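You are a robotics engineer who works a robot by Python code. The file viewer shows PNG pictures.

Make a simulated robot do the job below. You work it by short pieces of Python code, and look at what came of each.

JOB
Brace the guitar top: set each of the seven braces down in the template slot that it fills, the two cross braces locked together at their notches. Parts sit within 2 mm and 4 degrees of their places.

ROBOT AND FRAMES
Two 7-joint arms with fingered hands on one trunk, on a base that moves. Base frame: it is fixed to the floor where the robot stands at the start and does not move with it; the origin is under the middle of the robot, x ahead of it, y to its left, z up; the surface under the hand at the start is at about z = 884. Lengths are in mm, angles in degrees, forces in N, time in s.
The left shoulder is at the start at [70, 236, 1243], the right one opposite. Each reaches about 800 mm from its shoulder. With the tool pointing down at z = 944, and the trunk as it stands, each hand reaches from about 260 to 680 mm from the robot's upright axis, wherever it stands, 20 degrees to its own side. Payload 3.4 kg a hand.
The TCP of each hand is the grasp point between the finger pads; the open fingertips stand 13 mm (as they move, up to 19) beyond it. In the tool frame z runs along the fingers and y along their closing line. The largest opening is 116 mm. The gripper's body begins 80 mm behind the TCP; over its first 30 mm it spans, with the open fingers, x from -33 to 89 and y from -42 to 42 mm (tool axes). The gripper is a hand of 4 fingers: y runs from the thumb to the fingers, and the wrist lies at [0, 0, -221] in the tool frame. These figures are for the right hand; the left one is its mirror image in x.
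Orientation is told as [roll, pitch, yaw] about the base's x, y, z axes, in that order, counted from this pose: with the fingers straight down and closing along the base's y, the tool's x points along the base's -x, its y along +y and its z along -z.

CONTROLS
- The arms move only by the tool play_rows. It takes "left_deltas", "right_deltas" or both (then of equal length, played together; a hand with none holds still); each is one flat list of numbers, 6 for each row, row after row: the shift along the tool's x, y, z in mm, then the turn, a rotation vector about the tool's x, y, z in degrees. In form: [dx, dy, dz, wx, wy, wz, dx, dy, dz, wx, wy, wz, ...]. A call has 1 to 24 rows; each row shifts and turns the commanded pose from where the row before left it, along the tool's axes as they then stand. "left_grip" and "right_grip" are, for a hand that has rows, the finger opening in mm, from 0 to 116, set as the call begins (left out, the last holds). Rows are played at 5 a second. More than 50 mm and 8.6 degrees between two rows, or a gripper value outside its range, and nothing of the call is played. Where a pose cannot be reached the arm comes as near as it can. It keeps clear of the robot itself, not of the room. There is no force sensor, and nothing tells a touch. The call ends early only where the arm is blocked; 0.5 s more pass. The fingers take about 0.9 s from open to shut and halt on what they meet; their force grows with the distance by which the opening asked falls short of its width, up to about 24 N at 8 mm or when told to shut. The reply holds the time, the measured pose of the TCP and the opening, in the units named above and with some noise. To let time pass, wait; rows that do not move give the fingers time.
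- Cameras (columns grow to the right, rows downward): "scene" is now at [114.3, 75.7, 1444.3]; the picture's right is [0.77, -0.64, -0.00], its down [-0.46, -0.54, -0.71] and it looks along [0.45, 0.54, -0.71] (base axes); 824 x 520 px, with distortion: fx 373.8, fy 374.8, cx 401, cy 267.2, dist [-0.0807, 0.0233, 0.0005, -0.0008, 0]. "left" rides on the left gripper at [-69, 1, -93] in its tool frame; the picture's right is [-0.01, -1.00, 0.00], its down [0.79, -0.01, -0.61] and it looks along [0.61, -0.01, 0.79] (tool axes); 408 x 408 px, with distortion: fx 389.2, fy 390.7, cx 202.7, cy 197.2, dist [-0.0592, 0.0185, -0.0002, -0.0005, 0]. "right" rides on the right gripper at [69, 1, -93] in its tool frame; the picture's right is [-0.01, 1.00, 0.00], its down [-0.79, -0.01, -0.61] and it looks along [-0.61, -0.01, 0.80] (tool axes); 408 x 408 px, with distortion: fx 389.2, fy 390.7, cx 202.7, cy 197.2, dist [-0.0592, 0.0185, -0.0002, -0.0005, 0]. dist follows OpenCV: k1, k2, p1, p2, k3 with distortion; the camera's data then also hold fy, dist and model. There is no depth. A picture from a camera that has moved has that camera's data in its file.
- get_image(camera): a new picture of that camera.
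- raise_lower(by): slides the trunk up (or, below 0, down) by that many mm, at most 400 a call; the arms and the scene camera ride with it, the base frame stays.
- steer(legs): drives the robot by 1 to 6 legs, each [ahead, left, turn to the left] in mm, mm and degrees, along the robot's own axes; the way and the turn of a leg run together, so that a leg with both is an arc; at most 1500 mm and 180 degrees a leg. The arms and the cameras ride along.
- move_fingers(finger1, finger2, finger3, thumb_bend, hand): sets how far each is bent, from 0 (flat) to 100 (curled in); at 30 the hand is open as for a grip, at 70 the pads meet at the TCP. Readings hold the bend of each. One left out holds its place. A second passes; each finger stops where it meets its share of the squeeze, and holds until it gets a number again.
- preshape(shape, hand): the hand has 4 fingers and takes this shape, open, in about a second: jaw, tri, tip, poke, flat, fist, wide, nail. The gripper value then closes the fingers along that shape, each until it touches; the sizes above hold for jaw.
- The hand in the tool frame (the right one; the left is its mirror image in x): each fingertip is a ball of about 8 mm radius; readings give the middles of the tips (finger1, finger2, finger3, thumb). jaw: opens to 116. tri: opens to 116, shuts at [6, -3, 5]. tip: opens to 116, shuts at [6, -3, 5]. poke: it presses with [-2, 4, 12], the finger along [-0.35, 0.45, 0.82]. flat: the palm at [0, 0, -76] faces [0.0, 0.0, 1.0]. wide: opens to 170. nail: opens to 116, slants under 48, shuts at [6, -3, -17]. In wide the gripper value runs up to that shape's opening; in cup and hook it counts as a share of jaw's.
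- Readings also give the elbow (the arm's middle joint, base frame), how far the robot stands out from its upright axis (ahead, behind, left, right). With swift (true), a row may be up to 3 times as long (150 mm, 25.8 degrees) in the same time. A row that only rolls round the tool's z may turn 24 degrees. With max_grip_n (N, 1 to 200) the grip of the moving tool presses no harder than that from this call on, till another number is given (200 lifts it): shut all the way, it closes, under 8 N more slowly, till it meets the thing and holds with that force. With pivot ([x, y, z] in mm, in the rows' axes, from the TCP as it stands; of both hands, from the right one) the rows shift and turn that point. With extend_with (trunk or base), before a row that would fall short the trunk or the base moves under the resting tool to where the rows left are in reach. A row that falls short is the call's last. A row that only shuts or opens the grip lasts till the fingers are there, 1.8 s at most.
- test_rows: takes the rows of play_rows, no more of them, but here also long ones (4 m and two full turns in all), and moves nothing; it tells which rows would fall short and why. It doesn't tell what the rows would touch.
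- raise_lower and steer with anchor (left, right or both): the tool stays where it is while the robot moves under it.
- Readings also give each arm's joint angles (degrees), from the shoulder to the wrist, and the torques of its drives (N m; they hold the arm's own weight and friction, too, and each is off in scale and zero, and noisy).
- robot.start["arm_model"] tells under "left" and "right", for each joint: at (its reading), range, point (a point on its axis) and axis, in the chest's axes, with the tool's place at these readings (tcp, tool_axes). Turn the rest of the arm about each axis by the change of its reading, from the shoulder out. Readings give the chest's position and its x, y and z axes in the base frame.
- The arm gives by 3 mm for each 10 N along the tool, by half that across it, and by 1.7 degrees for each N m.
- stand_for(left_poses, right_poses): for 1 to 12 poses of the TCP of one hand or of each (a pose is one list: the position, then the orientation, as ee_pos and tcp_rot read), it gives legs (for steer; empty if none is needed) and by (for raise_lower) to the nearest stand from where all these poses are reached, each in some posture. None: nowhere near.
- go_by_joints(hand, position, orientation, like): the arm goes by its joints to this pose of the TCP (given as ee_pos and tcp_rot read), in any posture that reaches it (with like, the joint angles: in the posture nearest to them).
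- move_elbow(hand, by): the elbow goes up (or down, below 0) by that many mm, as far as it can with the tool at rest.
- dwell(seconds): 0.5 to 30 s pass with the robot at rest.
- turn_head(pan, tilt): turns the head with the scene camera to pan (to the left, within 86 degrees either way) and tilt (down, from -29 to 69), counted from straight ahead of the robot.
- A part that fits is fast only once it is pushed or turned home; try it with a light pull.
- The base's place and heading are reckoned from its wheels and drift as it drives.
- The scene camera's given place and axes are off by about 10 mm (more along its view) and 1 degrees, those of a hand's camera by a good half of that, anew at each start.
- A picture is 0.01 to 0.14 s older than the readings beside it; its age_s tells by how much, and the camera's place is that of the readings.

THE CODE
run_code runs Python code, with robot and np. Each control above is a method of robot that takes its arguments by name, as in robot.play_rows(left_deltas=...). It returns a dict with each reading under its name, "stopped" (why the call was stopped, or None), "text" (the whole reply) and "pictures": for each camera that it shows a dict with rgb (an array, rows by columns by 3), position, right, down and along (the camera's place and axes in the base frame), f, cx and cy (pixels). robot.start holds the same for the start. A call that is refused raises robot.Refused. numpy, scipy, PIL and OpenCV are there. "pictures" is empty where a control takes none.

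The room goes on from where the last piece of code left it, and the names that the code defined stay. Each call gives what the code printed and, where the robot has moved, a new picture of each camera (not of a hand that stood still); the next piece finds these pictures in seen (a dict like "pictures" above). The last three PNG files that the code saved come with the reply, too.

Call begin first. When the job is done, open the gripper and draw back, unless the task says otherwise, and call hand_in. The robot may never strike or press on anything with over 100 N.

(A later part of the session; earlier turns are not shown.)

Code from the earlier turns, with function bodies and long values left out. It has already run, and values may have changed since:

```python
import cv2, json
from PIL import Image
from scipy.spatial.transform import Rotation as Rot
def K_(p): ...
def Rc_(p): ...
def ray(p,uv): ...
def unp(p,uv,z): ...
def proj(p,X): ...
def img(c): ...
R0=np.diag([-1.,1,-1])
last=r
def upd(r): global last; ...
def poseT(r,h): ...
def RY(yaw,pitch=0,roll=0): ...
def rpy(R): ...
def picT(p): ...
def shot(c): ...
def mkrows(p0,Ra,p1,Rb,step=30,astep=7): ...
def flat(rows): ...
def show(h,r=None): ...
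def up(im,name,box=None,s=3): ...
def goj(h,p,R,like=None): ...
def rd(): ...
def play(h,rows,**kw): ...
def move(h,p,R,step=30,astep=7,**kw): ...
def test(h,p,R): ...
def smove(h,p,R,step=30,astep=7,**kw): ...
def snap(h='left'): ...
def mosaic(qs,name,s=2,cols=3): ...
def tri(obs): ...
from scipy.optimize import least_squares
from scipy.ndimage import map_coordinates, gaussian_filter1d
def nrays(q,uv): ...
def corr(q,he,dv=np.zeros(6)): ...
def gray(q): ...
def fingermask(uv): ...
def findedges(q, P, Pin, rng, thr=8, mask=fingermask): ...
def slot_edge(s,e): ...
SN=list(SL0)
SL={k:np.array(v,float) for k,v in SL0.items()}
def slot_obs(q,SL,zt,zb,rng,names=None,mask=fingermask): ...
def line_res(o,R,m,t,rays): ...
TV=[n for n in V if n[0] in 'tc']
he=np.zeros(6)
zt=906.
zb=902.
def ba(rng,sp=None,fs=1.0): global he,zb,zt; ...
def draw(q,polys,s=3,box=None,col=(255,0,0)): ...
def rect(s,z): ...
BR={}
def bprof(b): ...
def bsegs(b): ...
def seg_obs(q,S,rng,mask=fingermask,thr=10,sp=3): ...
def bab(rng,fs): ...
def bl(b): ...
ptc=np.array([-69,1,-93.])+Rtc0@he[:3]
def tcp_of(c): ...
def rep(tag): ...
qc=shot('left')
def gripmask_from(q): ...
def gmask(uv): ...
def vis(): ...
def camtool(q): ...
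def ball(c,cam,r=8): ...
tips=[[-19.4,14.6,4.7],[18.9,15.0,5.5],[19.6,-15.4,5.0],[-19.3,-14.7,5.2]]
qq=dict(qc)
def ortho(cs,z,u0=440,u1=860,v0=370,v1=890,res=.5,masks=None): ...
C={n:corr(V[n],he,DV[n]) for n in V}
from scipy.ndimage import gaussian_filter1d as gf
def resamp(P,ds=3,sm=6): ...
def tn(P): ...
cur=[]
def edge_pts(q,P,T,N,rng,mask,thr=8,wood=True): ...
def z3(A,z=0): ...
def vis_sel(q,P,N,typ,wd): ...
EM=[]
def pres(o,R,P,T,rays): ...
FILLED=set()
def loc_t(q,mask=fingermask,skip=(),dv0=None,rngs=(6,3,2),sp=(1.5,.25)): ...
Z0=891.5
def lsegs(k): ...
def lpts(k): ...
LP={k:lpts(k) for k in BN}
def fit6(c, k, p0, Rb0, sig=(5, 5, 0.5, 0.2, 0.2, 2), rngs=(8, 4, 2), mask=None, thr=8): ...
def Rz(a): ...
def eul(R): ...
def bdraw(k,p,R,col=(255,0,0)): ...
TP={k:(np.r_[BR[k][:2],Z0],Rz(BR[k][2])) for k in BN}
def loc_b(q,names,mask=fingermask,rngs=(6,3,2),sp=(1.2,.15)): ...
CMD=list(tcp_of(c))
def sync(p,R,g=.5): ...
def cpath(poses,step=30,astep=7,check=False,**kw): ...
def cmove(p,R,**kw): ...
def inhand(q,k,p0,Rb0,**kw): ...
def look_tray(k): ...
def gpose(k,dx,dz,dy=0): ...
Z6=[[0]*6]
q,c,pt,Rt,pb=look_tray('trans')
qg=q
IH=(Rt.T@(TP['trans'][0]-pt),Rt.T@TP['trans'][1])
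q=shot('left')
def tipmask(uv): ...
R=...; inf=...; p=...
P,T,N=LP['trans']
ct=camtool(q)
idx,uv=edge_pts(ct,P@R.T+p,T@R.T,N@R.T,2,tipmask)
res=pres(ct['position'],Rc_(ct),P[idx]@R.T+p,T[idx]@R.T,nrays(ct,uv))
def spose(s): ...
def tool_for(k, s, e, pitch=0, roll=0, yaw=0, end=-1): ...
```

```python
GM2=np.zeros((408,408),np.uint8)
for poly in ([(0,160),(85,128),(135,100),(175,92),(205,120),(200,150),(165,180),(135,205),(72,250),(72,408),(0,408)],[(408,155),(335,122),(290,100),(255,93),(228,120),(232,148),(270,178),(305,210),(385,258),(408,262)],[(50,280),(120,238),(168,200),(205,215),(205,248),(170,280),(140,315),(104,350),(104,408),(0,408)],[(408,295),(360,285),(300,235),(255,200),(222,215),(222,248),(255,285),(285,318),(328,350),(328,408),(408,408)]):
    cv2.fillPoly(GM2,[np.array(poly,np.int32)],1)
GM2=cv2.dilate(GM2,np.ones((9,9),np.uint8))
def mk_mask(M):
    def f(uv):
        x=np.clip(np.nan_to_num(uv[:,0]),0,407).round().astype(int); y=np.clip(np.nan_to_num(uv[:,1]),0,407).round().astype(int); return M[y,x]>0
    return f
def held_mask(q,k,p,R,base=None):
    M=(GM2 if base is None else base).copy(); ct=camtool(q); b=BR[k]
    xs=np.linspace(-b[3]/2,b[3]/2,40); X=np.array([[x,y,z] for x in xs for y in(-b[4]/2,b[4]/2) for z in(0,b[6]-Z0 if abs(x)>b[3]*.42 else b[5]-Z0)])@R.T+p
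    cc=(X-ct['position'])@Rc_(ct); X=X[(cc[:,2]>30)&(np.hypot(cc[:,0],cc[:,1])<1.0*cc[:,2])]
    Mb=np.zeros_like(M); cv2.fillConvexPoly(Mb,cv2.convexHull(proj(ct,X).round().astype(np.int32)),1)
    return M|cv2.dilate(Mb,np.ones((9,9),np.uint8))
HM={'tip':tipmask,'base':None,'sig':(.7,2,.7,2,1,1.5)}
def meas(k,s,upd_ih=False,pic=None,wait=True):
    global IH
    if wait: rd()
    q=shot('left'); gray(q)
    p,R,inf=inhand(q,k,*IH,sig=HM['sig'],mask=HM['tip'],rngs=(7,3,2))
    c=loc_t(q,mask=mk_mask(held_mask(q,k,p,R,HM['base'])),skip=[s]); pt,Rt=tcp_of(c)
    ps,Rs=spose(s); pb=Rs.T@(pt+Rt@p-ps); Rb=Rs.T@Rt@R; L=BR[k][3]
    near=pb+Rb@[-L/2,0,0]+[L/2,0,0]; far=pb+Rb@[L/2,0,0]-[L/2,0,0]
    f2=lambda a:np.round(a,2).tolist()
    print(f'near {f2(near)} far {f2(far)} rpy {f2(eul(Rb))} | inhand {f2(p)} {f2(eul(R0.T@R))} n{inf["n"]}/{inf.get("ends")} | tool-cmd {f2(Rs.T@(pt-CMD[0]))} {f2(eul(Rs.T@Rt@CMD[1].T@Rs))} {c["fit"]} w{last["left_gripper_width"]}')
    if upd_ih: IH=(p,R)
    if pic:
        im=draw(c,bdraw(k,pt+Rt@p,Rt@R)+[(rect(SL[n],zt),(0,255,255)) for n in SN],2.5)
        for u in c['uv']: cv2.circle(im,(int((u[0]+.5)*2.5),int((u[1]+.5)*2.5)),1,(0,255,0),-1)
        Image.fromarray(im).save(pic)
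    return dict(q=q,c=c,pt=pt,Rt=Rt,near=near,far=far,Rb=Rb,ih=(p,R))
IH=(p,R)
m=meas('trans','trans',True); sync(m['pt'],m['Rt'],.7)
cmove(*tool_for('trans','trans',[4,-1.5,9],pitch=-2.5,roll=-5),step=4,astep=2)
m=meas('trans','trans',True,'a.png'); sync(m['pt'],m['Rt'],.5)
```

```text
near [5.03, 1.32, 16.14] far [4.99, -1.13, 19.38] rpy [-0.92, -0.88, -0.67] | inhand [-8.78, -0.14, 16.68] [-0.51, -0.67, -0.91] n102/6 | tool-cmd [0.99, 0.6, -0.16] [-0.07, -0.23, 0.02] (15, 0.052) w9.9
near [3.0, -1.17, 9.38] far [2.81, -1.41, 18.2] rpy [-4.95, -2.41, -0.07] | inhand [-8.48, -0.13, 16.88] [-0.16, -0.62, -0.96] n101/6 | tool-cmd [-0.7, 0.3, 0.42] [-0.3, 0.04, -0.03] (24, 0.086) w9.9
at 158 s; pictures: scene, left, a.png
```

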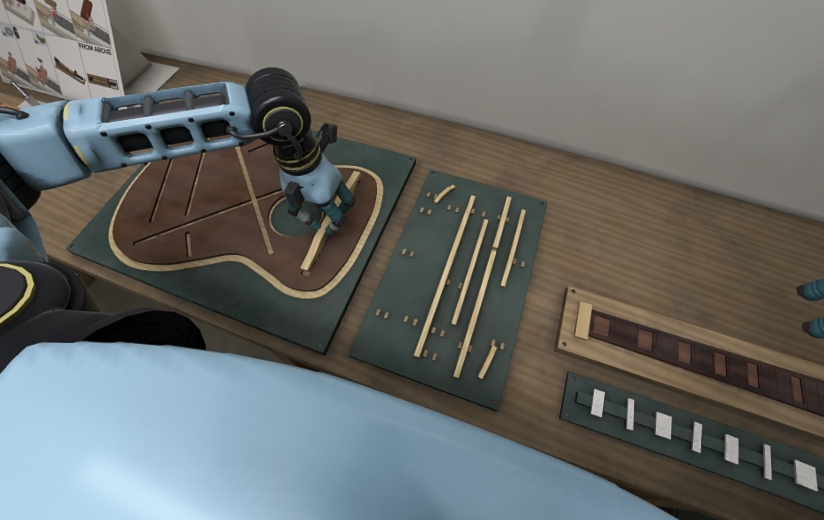

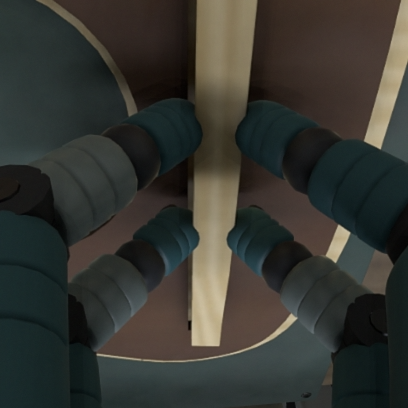

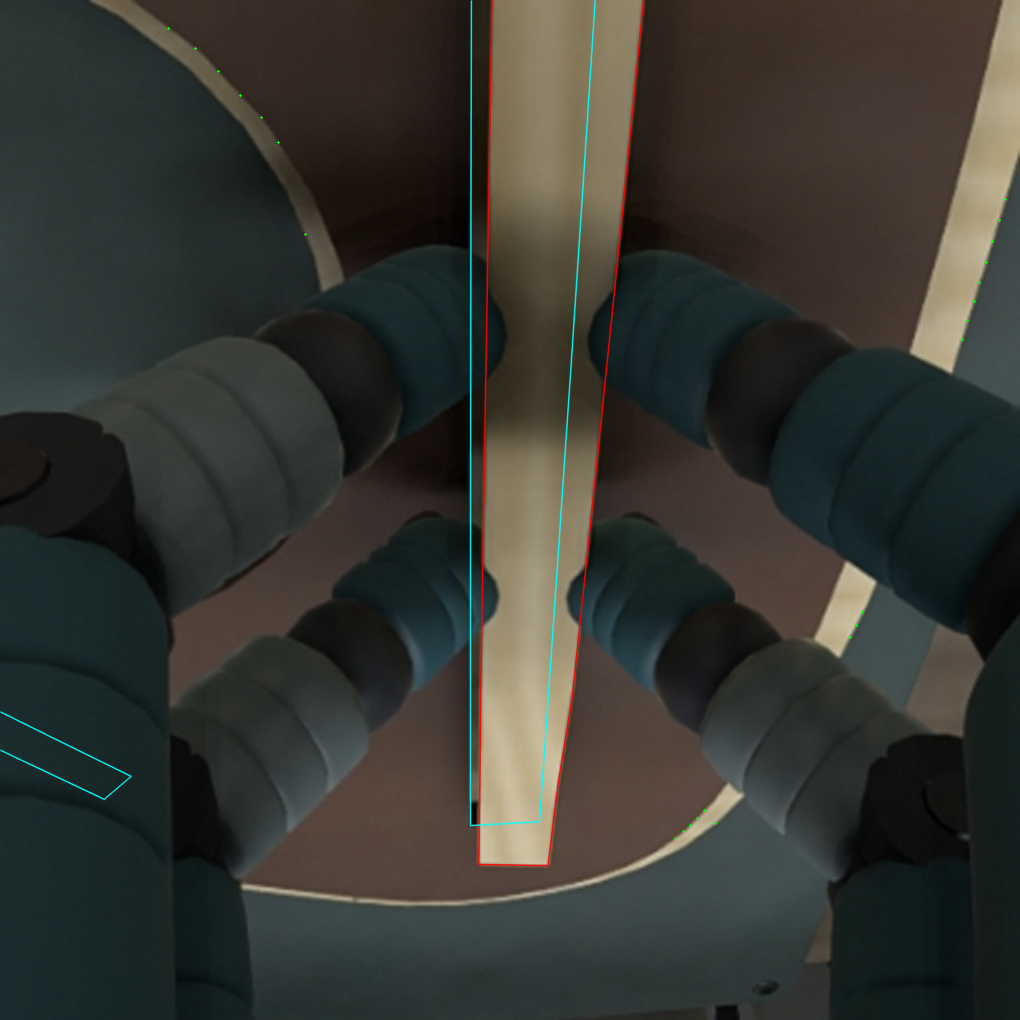

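```python
import inspect
def edge_pts(q,P,T,N,rng,mask,thr=6,wood=True):
    a=proj(q,P); t=proj(q,P+T*.5)-a; t/=np.linalg.norm(t,axis=1)[:,None]+1e-9
    n=np.c_[-t[:,1],t[:,0]]; b=proj(q,P+N)-a; n*=np.sign((b*n).sum(1))[:,None]
    cc=(P-q['position'])@Rc_(q); H,W=q['rgb'].shape[:2]
    ok=(a>4).all(1)&(a[:,0]<W-5)&(a[:,1]<H-5)&(cc[:,2]>30)&(np.hypot(cc[:,0],cc[:,1])<1.4*cc[:,2])
    if mask is not None: ok&=~mask(a)
    idx=np.where(ok)[0]
    if not len(idx): return idx,np.zeros((0,2))
    a,t,n=a[idx],t[idx],n[idx]; s=np.arange(-rng-2,rng+2.01,.25); pr=0
    for o in(-.7,0,.7):
        xy=a[:,None]+o*t[:,None]+s[None,:,None]*n[:,None]; pr=pr+map_coordinates(gray(q),[xy[...,1],xy[...,0]],order=1,mode='nearest')/3
    g=gf(pr,2,order=1,axis=1)*4; gg=g.copy(); gg[:,np.abs(s)>rng]=-1e9
    j=gg.argmax(1); I=np.arange(len(j)); den=g[I,j-1]-2*g[I,j]+g[I,j+1]
    off=s[j]+np.where(den<-1e-9,.125*(g[I,j-1]-g[I,j+1])/np.minimum(den,-1e-9),0)
    good=(g[I,j]>thr)&(np.abs(s[j])<=rng-.3); uv=a+off[:,None]*n
    if wood:
        pi=np.clip(np.round(uv+1.5*n).astype(int),0,[W-1,H-1]); col=q['rgb'][pi[:,1],pi[:,0]].astype(int)
        good&=(col[:,0]-col[:,2]>8)&(col[:,1]>45)&(col[:,1]>.8*col[:,0])
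    return idx[good],uv[good]
def vis_sel(q,P,N,typ,wd):
    d=q['position'][:2]-P; hz=q['position'][2]-zt; s=(d*N).sum(1)/hz
    z=np.where((typ==1)&(s<0),zt,zb)
    hid=np.where(typ==1,np.where(wd==8.001,np.maximum(-s,0),np.abs(s)),np.maximum(s,0))*(zt-zb)
    px=(wd-hid)*390/np.sqrt((d*d).sum(1)+hz*hz)/np.sqrt(1+s*s)
    return z,px>2.2
def zfit(P,N,typ,off,zs):
    out=[]
    for dz in zs:
        acc=[[] for _ in P]; T=np.c_[N[:,1],-N[:,0]]
        for n in TV:
            q=C[n]; z,ok=vis_sel(q,P,N,np.full(len(P),typ),np.full(len(P),off)); z=z+dz; ii=np.where(ok)[0]
            idx,uv=edge_pts(q,z3(P,z)[ii],z3(T)[ii],z3(N)[ii],5,fingermask); idx=ii[idx]
            if not len(idx): continue
            d=ray(q,uv); X=q['position']+d*((z[idx]-q['position'][2])/d[:,2])[:,None]
            for i,x in zip(idx,X): acc[i].append((x[:2]-P[i])@N[i])
        out.append(acc)
    return out
EM2=[]
for P,N,typ,off in cur:
    if off==9: off=8.001
    for it in range(3):
        acc=zfit(P,N,typ,off,[0])[0]
        cnt=np.array([len(a) for a in acc]); md=np.array([np.median(a) if a else np.nan for a in acc]); sd=np.array([np.median(np.abs(np.array(a)-m_)) if a else 9 for a,m_ in zip(acc,md)])
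        ii=np.where(cnt>0)[0]; md=np.interp(np.arange(len(P)),ii,md[ii],period=len(P))
        P=P+N*md[:,None]
    sds=[np.mean([np.mean(np.abs(np.array(a)-np.median(a))) for a in acc_ if len(a)>2]) for acc_ in zfit(P,N,typ,off,[-1,-.5,0,.5,1])]
    ok=(cnt>=2)&(sd<.35); print(typ,len(P),(cnt>=2).sum(),ok.sum(),np.round(sds,3).tolist())
    T,_=tn(P); N2=np.c_[-T[:,1],T[:,0]]; N2*=np.sign((N2*N).sum(1))[:,None]
    EM2.append((P[ok],T[ok],N2[ok],np.full(ok.sum(),typ),np.full(ok.sum(),off),['o']*ok.sum()))
EP,ET,EN,ETY,EW,ETAG=[np.concatenate([e[i] for e in EM2+EM[4:]]) for i in range(6)]
m=meas('trans','trans',False,'a.png',wait=False)
```

```text
0 505 309 309 [0.134, 0.076, 0.096, 0.163, 0.238]
1 505 326 322 [0.246, 0.173, 0.116, 0.126, 0.191]
0 95 95 93 [0.089, 0.14, 0.291, 0.45, 0.614]
1 95 95 95 [0.162, 0.1, 0.068, 0.107, 0.165]
near [2.54, -0.86, 8.91] far [2.36, -1.23, 17.42] rpy [-5.53, -2.32, -0.1] | inhand [-8.38, -0.12, 16.89] [-0.13, -0.64, -0.95] n102/6 | tool-cmd [-0.66, 0.58, -0.4] [-0.76, 0.14, -0.08] (47, 0.128) w9.9
at 158 s; pictures: a.png
```

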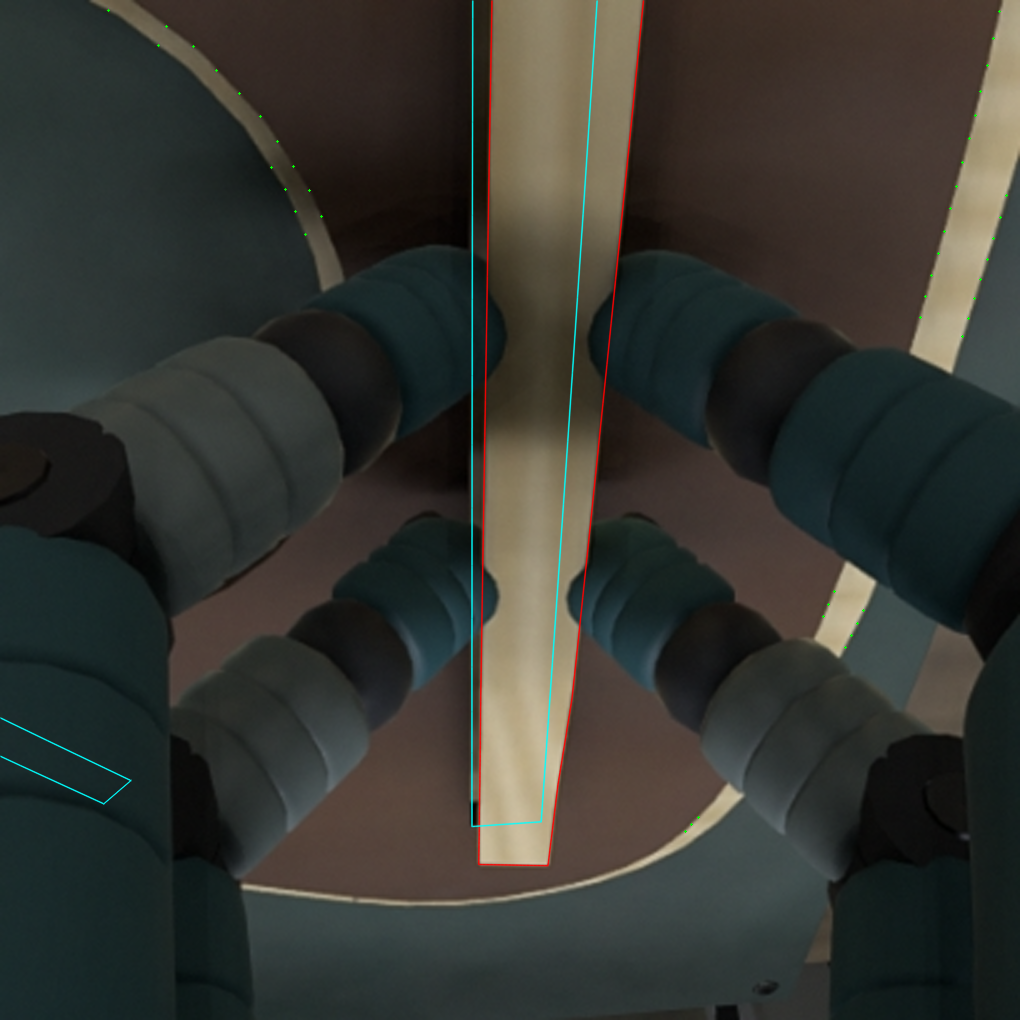

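```python
def vis_sel(q,P,N,typ,wd):
    d=q['position'][:2]-P; hz=q['position'][2]-zt; s=(d*N).sum(1)/hz
    z=np.where((typ==1)&(s<0),zt,zb)
    hid=np.where(typ==1,np.where(wd==8.001,np.maximum(-s,0),np.abs(s)),np.maximum(s,0))*(zt-zb)
    px=(wd-hid)*390/np.sqrt((d*d).sum(1)+hz*hz)/np.sqrt(1+s*s)
    return z,(px>2.2)&((typ==1)|(s>-.1))
EM2=[]
for P,N,typ,off in cur:
    if off==9: off=8.001
    for it in range(3):
        acc=zfit(P,N,typ,off,[0])[0]
        cnt=np.array([len(a) for a in acc]); md=np.array([np.median(a) if a else np.nan for a in acc]); sd=np.array([np.median(np.abs(np.array(a)-m_)) if a else 9 for a,m_ in zip(acc,md)])
        ii=np.where(cnt>0)[0]; md=np.interp(np.arange(len(P)),ii,md[ii],period=len(P))
        P=P+N*md[:,None]
    sds=[np.mean([np.mean(np.abs(np.array(a)-np.median(a))) for a in acc_ if len(a)>2]) for acc_ in zfit(P,N,typ,off,[-1,-.5,0,.5,1])]
    ok=(cnt>=1)&(sd<.3)&(P[:,1]<850); print(typ,len(P),(cnt>=2).sum(),ok.sum(),np.round(sds,3).tolist())
    T,_=tn(P); N2=np.c_[-T[:,1],T[:,0]]; N2*=np.sign((N2*N).sum(1))[:,None]
    EM2.append((P[ok],T[ok],N2[ok],np.full(ok.sum(),typ),np.full(ok.sum(),off),['o']*ok.sum()))
EP,ET,EN,ETY,EW,ETAG=[np.concatenate([e[i] for e in EM2+EM[4:]]) for i in range(6)]
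k,s='trans','trans'
m=meas(k,s,False,wait=False)
cmove(*tool_for(k,s,[4.5,-1.5,4],pitch=-2.5,roll=-5),step=2)
m=meas(k,s); print(last['left_joint torques'])
cmove(*tool_for(k,s,[4.5,1,2],pitch=-2.5,roll=-5),step=.7)
m=meas(k,s,False,'a.png'); print(last['left_joint torques'])
```

```text
0 505 296 401 [0.124, 0.078, 0.086, 0.135, 0.193]
1 505 326 413 [0.246, 0.173, 0.116, 0.126, 0.191]
0 95 76 84 [0.072, 0.07, 0.095, 0.132, 0.178]
1 95 95 95 [0.162, 0.1, 0.068, 0.107, 0.165]
near [2.45, -1.18, 8.9] far [2.27, -1.3, 17.66] rpy [-5.21, -2.39, -0.03] | inhand [-8.37, -0.12, 16.88] [-0.14, -0.65, -0.95] n102/6 | tool-cmd [-0.76, 0.27, -0.3] [-0.43, 0.07, 0.0] (53, 0.209) w9.9
near [4.53, -0.84, 3.82] far [4.35, -0.95, 12.5] rpy [-4.92, -2.37, -0.03] | inhand [-8.67, -0.1, 16.78] [-0.03, -0.59, -0.99] n103/6 | tool-cmd [-0.11, 0.58, -0.51] [-0.05, 0.1, -0.0] (45, 0.158) w9.9
[9.32, 2.64, 5.53, 0.98, 0.02, -0.19, -0.05]
near [4.07, -0.01, 2.32] far [3.93, 0.96, 10.08] rpy [-5.4, -2.12, 0.26] | inhand [-8.88, -0.32, 16.56] [-0.71, -0.5, -0.64] n103/6 | tool-cmd [-0.72, -0.41, -0.68] [0.16, 0.23, -0.04] (37, 0.134) w9.9
[9.23, 3.51, 5.47, 0.26, -0.37, 0.14, -0.1]
at 161 s; pictures: scene, left, a.png
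```

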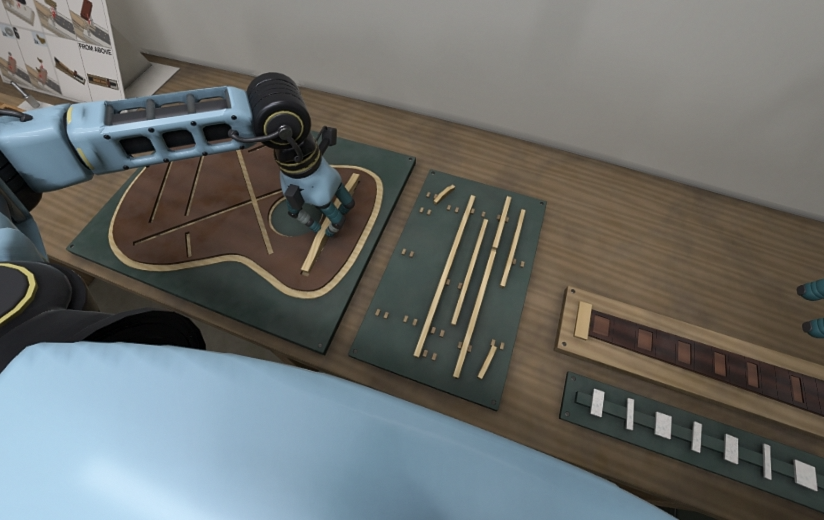

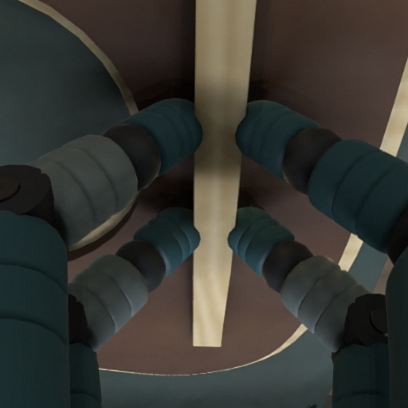

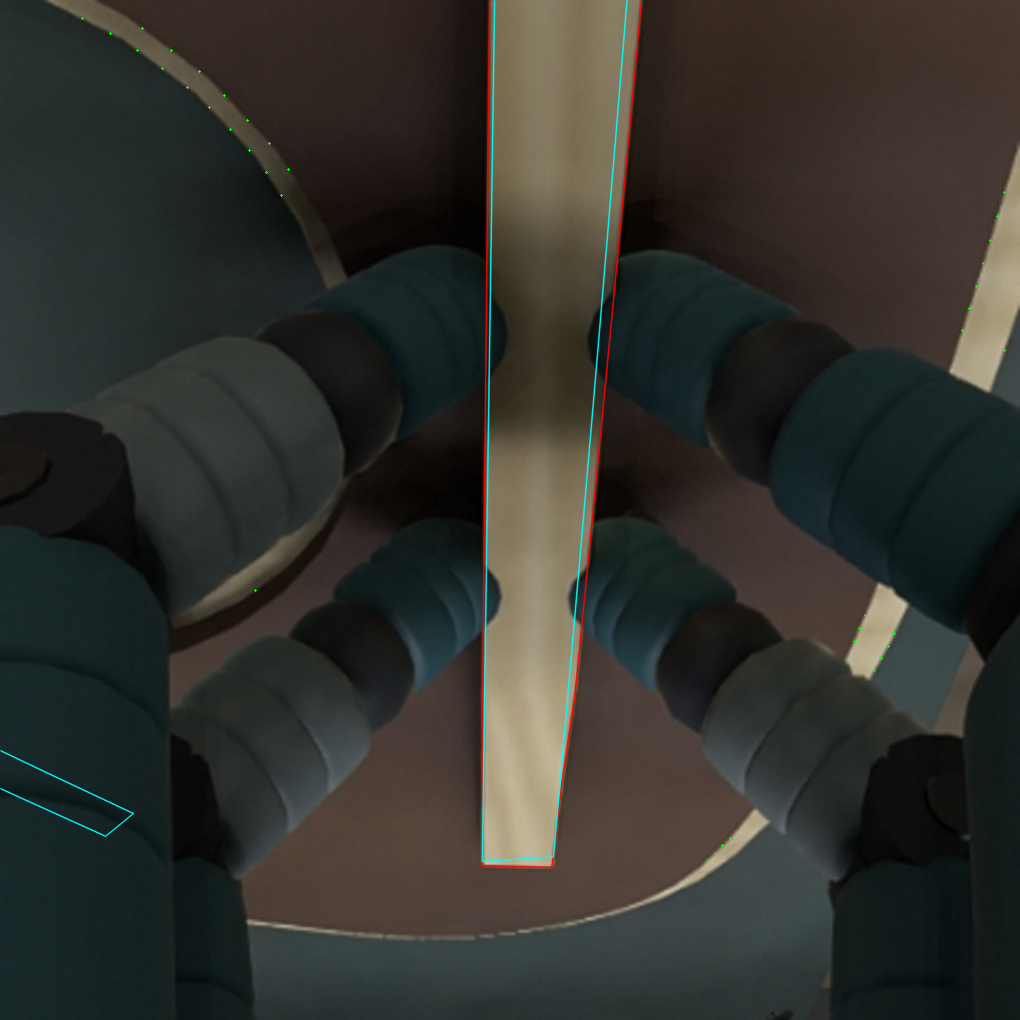

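```python
cmove(*tool_for(k,s,[-1.2,.3,2],pitch=-2.5,roll=-2),step=1,astep=.6)
m=meas(k,s); print(last['left_joint torques'])
cmove(*tool_for(k,s,[-.8,.2,1.5],pitch=-1.2,roll=-1),step=.7,astep=.3)
m=meas(k,s); print(last['left_joint torques'])
cmove(*tool_for(k,s,[-.5,0,1],pitch=0,roll=0),step=.7,astep=.3)
m=meas(k,s,False,'a.png'); print(last['left_joint torques'])
```

```text
near [-1.46, 0.05, 1.8] far [-1.64, 1.0, 10.53] rpy [-2.26, -2.38, 0.26] | inhand [-8.7, -0.25, 16.6] [-0.34, -0.69, -0.81] n102/6 | tool-cmd [-0.41, 0.34, -0.68] [-0.07, 0.18, 0.11] (31, 0.164) w9.9
[9.06, 2.61, 5.39, 0.78, -0.04, 0.05, -0.08]
near [-2.06, -0.02, -0.21] far [-2.19, 0.24, 7.27] rpy [-0.88, -2.04, 0.07] | inhand [-8.34, -0.19, 16.58] [-0.29, -1.39, -0.97] n101/6 | tool-cmd [-1.17, -0.12, -0.47] [0.26, -0.07, 0.08] (30, 0.172) w9.9
[8.9, 2.87, 5.24, 1.09, 0.04, -0.02, -0.05]
near [-1.66, -0.67, -0.83] far [-1.81, -0.1, 7.06] rpy [0.24, -2.15, 0.16] | inhand [-8.81, -0.1, 15.82] [-0.24, -2.83, -0.95] n103/6 | tool-cmd [-1.56, -0.53, 1.07] [0.32, 0.06, 0.17] (31, 0.187) w10.0
[7.17, 1.6, 3.53, 1.07, 0.29, -0.31, -0.06]
at 167 s; pictures: scene, left, a.png
```

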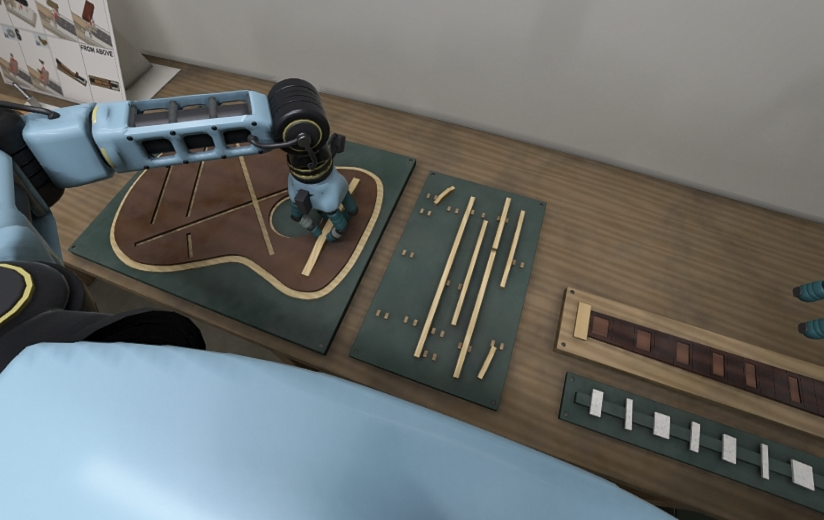

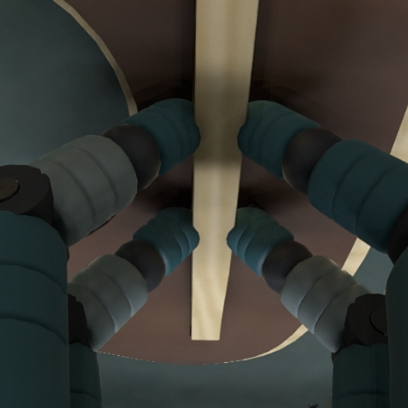

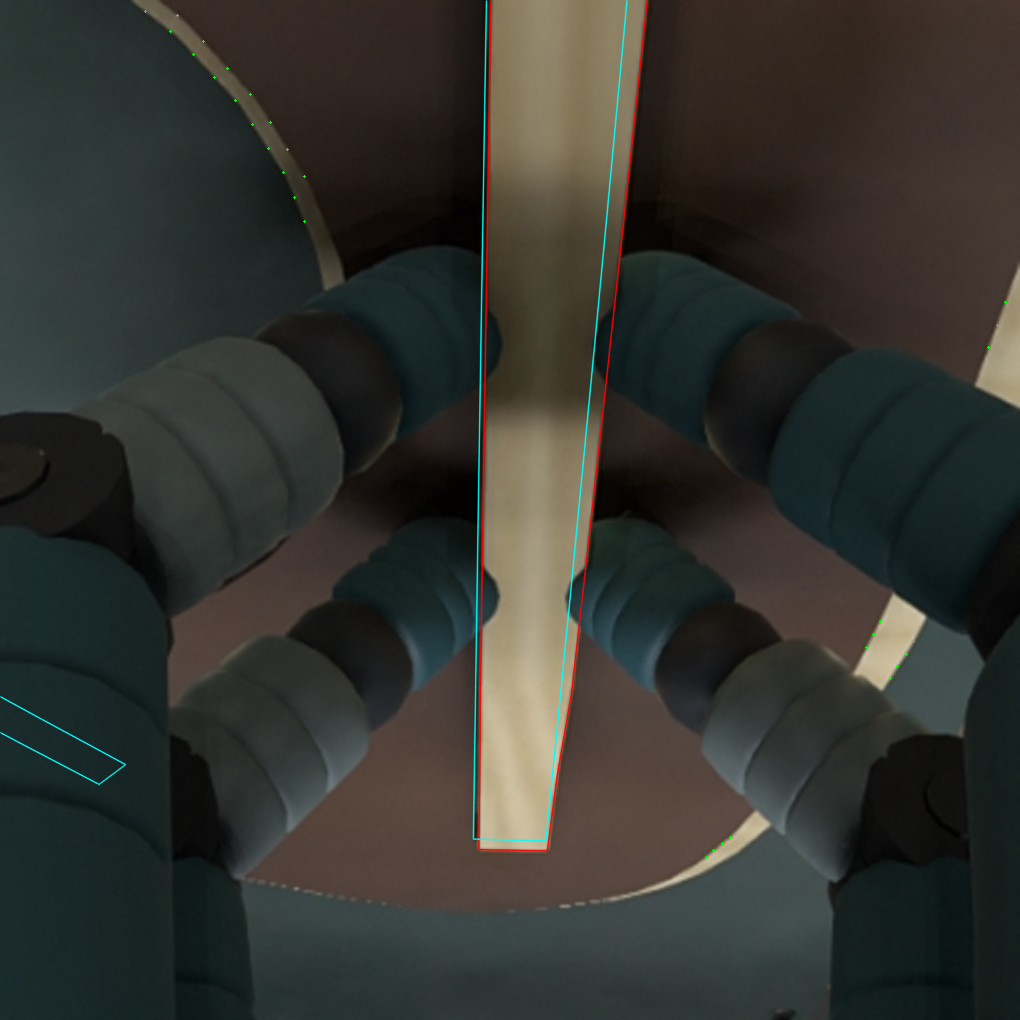

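```python
cmove(*tool_for(k,s,[-2.8,0,1],pitch=0,roll=0),step=.5,astep=.3)
m=meas(k,s,False,'a.png'); print(last['left_joint torques'])
```

```text
near [-2.15, -0.61, -0.95] far [-2.3, -0.15, 7.07] rpy [0.12, -2.19, 0.13] | inhand [-8.96, -0.11, 15.79] [-0.24, -2.79, -0.94] n101/6 | tool-cmd [0.08, -0.48, 0.98] [0.19, -0.02, 0.12] (31, 0.16) w10.0
[6.13, 2.0, 2.58, 1.49, 0.74, 0.16, -0.06]
at 169 s; pictures: scene, a.png
```

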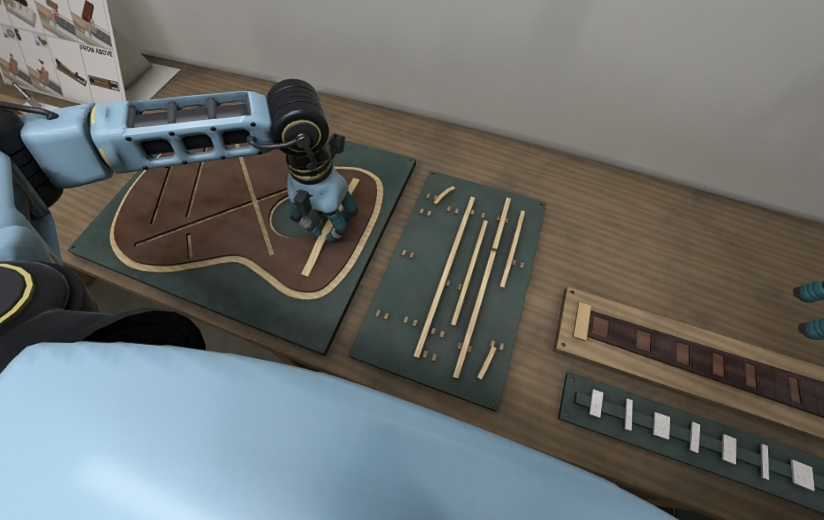

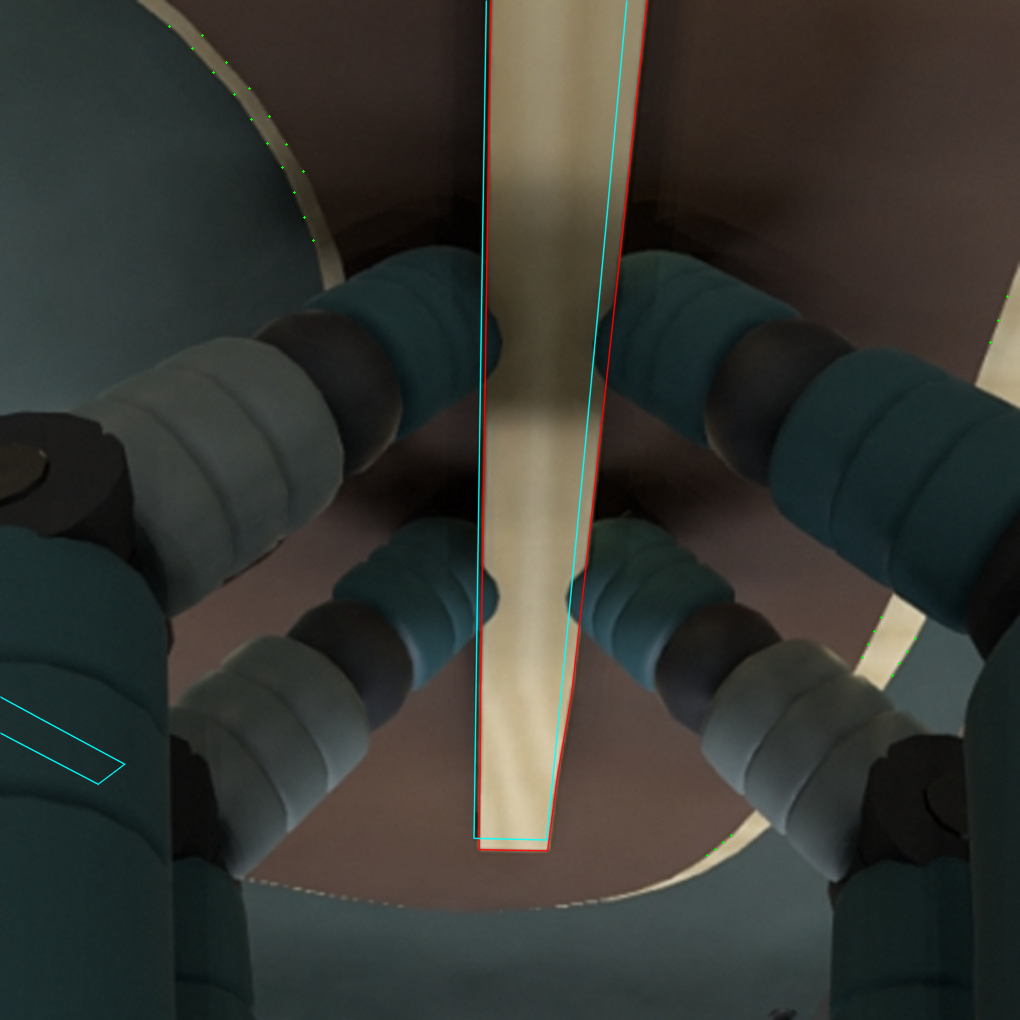

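```python
m_before=m
cmove(*tool_for(k,s,[-1.5,0,1.5],pitch=-.5,roll=0),step=.7,astep=.3)
play('left',Z6*5,left_grip=28)
m=meas(k,s)
cmove(CMD[0]+[0,0,40],CMD[1],step=8)
cmove([745,458,1020],RY(0,-30),left_grip=116,check=True)
qa=snap(); FILLED.add('trans'); ca=loc_t(qa); print(ca['fit'],ca['dv'])
up(qa['rgb'],'a.png',(120,60,300,300),5)
cmove([720,480,1000],RY(70,0),check=True)
qb=snap()
```

```text
near [-2.61, 0.12, -0.5] far [-2.62, 0.5, 1.43] rpy [0.7, -0.53, 0.11] | inhand [-8.86, 1.61, 18.73] [0.1, -0.63, -0.89] n102/6 | tool-cmd [-1.46, -1.58, -0.12] [0.44, -0.02, 0.04] (27, 0.115) w29.2
(336, 0.074) [ 0.1  0.5 -0.8 -0.  -0.2  0. ]
at 180 s; pictures: scene, left, a.png
```

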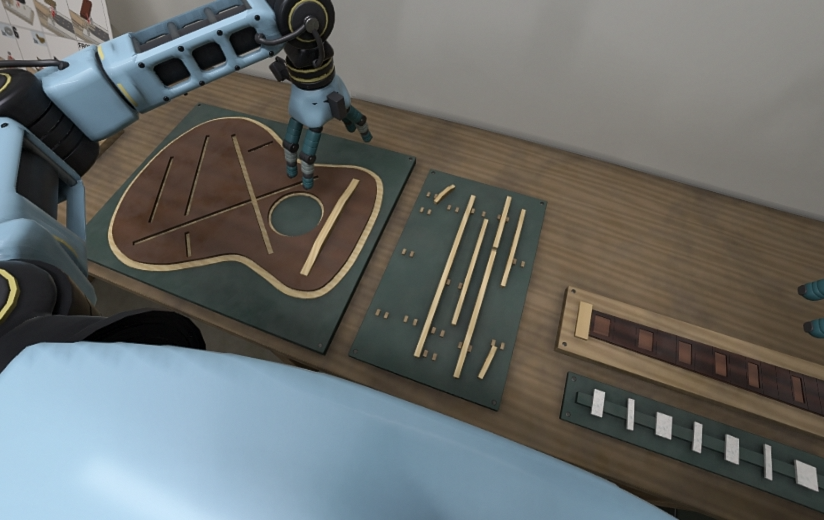

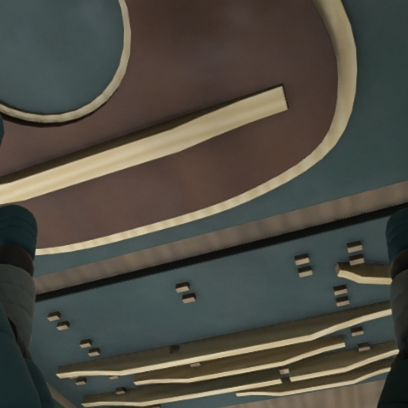

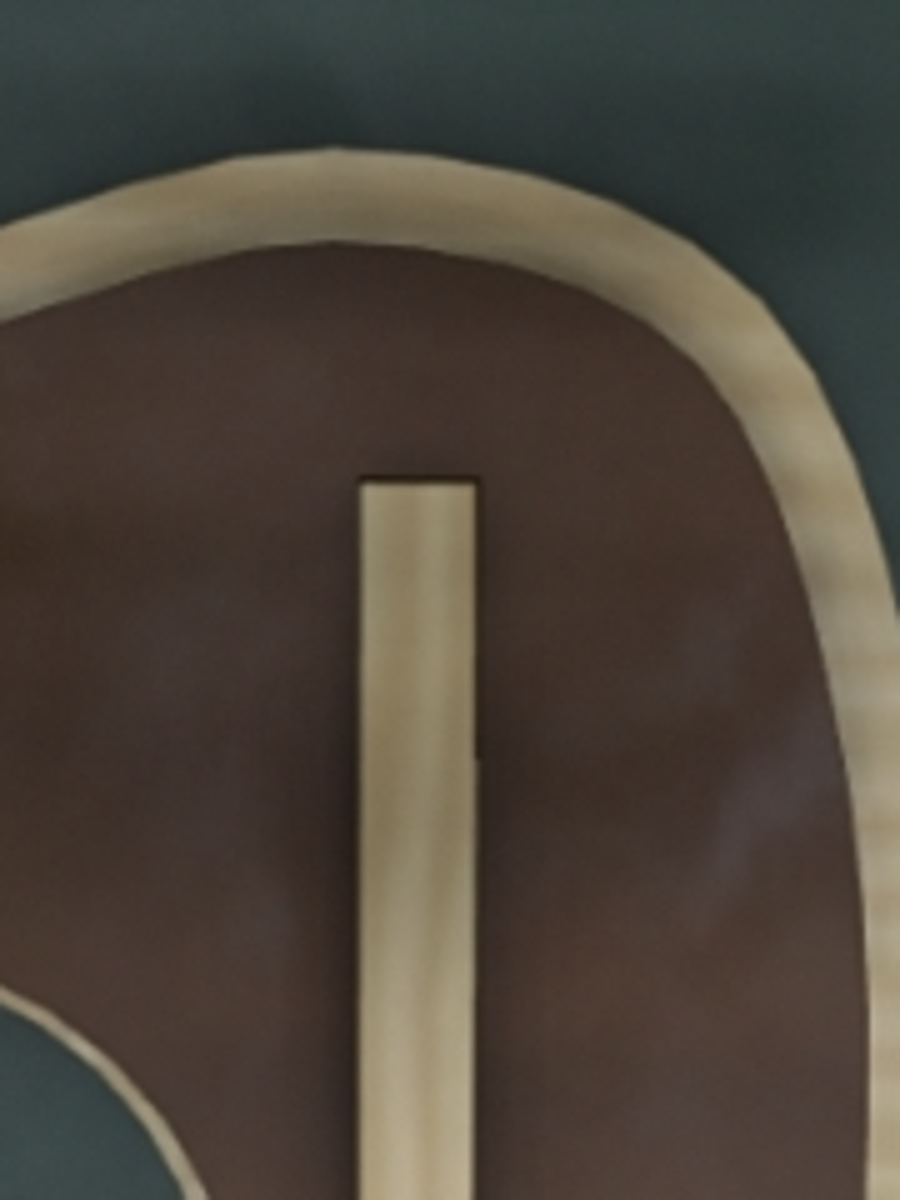

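```python
def fitmv(cs,k,p0,Rb0,sig=(3,3,3,2,2,1),rngs=(5,2.5),mask=fingermask):
    P,T,N=LP[k]; x=np.zeros(6); sig=np.array(sig,float)
    def pose(x): return p0+Rb0@x[:3],Rb0@Rot.from_rotvec(np.radians(x[3:])).as_matrix()
    for rng in rngs:
        p,R=pose(x); O=[]
        for c in cs:
            idx,uv=edge_pts(c,P@R.T+p,T@R.T,N@R.T,rng,mask)
            if len(idx): O.append((c['position'],Rc_(c),idx,nrays(c,uv)))
        def f(x):
            p,R=pose(x); return np.concatenate([pres(o,Rc,P[idx]@R.T+p,T[idx]@R.T,rays) for o,Rc,idx,rays in O]+[x/sig*.3])
        r=least_squares(f,x,loss='cauchy' if rng<4 else 'soft_l1',f_scale=.3); x=r.x
    return *pose(x),(len(r.fun),round(float(np.median(np.abs(r.fun))),3))
def seat(cs,k,s,**kw):
    ps,Rs=spose(s); p,R,inf=fitmv(cs,k,ps,Rs,**kw); L=BR[k][3]
    pb=Rs.T@(p-ps); Rb=Rs.T@R; f2=lambda a:np.round(a,2).tolist()
    print(k,'in',s,'near',f2(pb+Rb@[-L/2,0,0]+[L/2,0,0]),'far',f2(pb+Rb@[L/2,0,0]-[L/2,0,0]),'rpy',f2(eul(Rb)),inf,[c['fit'] for c in cs])
    return p,R
cmove([600,490,1000],RY(80,0),check=True); qc_=snap()
cs=[loc_t(x) for x in(qa,qb,qc_)]
p,R=seat(cs,'trans','trans')
mosaic([draw(c,bdraw('trans',*spose('trans')),2) for c in cs[1:]],'a.png',1,2)
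```

```text
trans in trans near [-0.42, 0.01, 0.35] far [-0.42, 0.11, -0.91] rpy [-0.05, 0.34, 0.03] (461, 0.167) [(336, 0.074), (225, 0.094), (237, 0.147)]
at 182 s; pictures: scene, left, a.png
```

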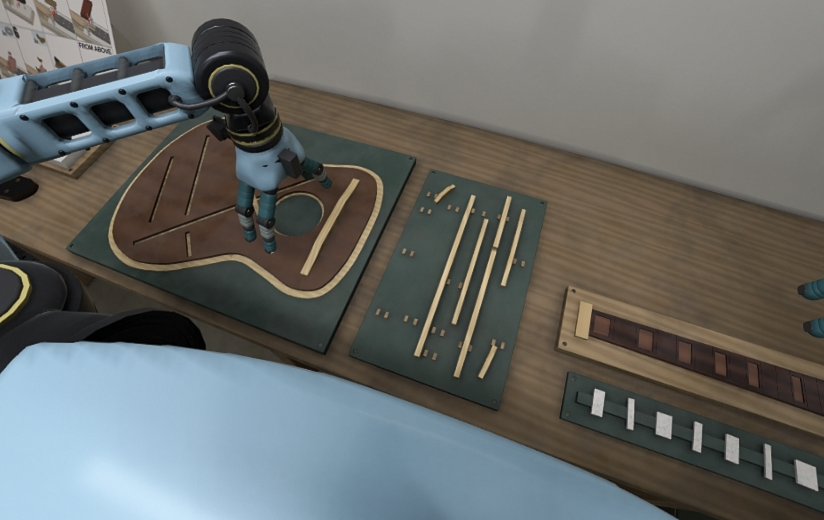

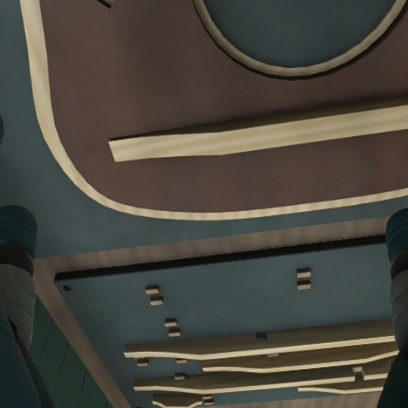

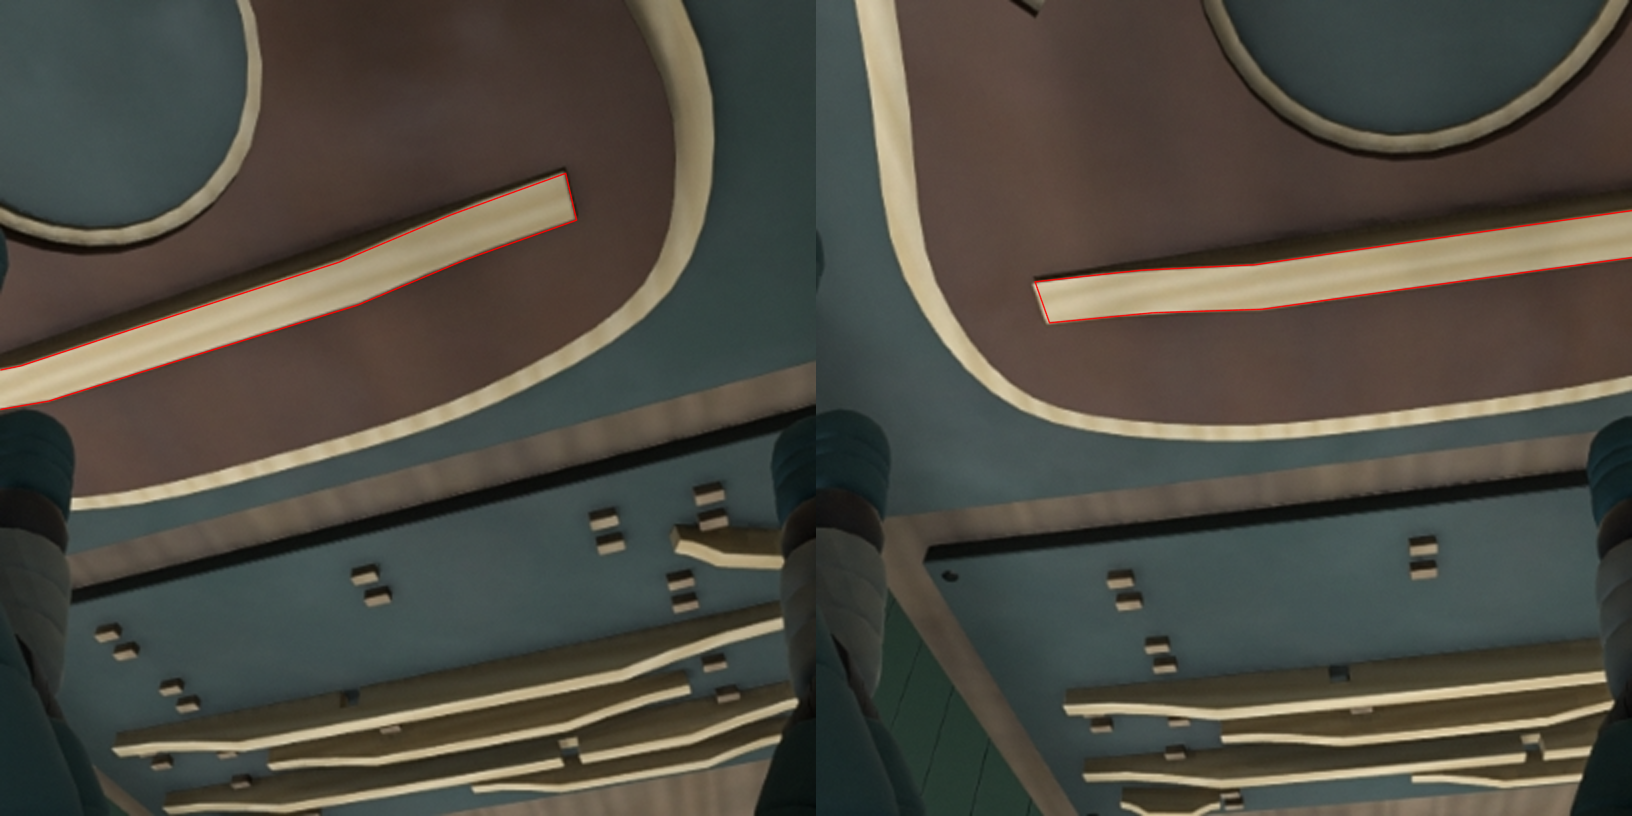

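```python
ct=camtool(qc)
def onx(uv,x):
    d=ray(ct,uv); return ptc+d*((x-ptc[0])/d[:,0])[:,None]
print(onx([(163.5,124),(117,157),(272,124),(319,154)],-19.4))
print(onx([(168,229),(133,262),(260,232),(295,264)],19))
def capsule(t,ang,r=8,L=20):
    sg=np.sign(t[1]); return [ball(np.array(t)+s_*np.array([0,sg*np.sin(np.radians(ang)),-np.cos(np.radians(ang))]),ptc,r) for s_ in(0,L)]
Image.fromarray(draw(camtool(qq),sum([capsule(t,30) for t in tips],[]),4,(70,70,370,320))).save('a.png')
```

```text
[[-19.4  14.5   4.8]
 [-19.4  24.1 -12.1]
 [-19.4 -14.9   5.5]
 [-19.4 -24.1  -9.9]]
[[ 19.   15.    5.4]
 [ 19.   24.5  -9.4]
 [ 19.  -15.3   4.3]
 [ 19.  -24.3  -9.8]]
at 182 s; pictures: a.png
```

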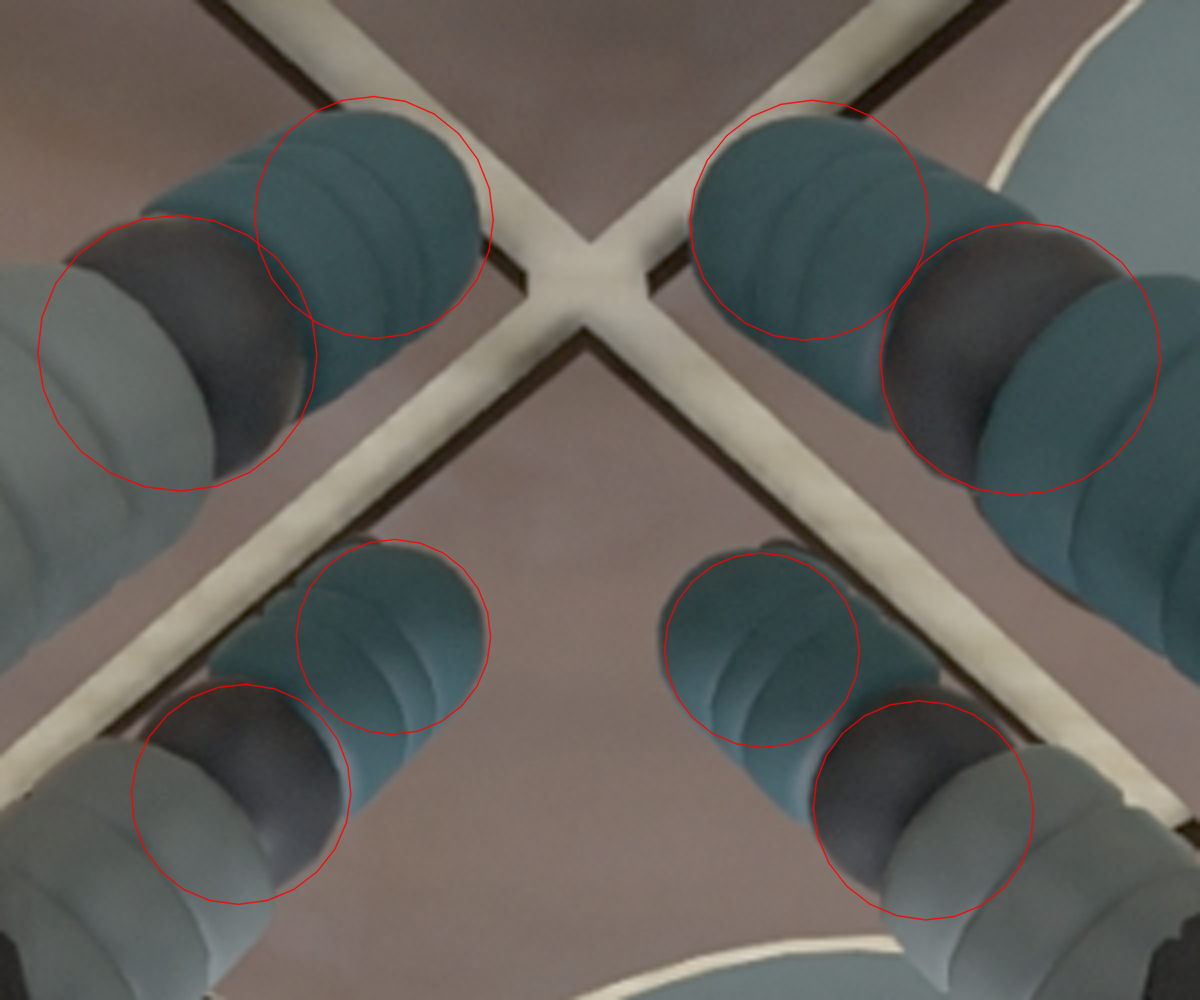

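```python
def fit_flat(c,k,mask=None,sig=(5,5,1,.05,.05,2)): return fit6(c,k,*TP[k],sig=sig,mask=mask,rngs=(9,4,2))
def look_tray(k,others=(),pic=None,tip=tipmask):
    rd(); q=shot('left'); gray(q); c=corr(q,he)
    if others: c=loc_b(q,[k]+list(others),mask=lambda uv:mk_mask(GM2)(uv),rngs=(9,4,2))
    p,R,inf=fit_flat(c,k,tip); pt,Rt=tcp_of(c)
    dR=TP[k][1]@Rz(eul(R)[2]).T; pt2=TP[k][0]+dR@(pt-p); Rt2=dR@Rt
    rel=TP[k][1].T@(pt2-TP[k][0])
    print(k,'tool rel brace',np.round(rel,2).tolist(),'rpy',np.round(rpy(TP[k][1].T@Rt2),2).tolist(),inf,c.get('fit'),last['left_gripper_width'])
    if pic: Image.fromarray(draw(c,sum([bdraw(n,*TP[n]) for n in others],[])+bdraw(k,p,R,(0,255,0)),2.5)).save(pic)
    return dict(q=q,c=c,pt=pt2,Rt=Rt2,rel=rel,p=p,R=R)
k,s='X2','Xb'
cmove([610,300,1000],RY(0),check=True)
cmove(*gpose(k,-40,75),check=True,left_grip=11.5)
o=look_tray(k,['X1','tone_l']); sync(o['pt'],o['Rt'],.8)
cmove(*gpose(k,-40,34,-.7),step=10)
o=look_tray(k,['X1','tone_l'],'a.png'); sync(o['pt'],o['Rt'],.5); print(last['left_fingertips'])
```

```text
X2 tool rel brace [-42.66, -3.66, 74.76] rpy [0.14, 0.06, -0.27] {'n': 90, 'ends': 4, 'med': 0.04, 'x': [-0.29, -0.0, -0.21, -0.0, 0.0, 0.0]} (217, 0.087) 9.7
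X2 tool rel brace [-40.49, -0.18, 32.56] rpy [0.07, -0.03, -0.23] {'n': 126, 'ends': 4, 'med': 0.066, 'x': [0.49, 0.02, 0.28, 0.0, 0.0, 0.0]} (183, 0.099) 10.5
[[-19.3, 13.7, 5.4], [18.5, 13.5, 4.6], [19.8, -14.1, 5.1], [-19.0, -13.4, 5.2]]
at 189 s; pictures: scene, left, a.png
```

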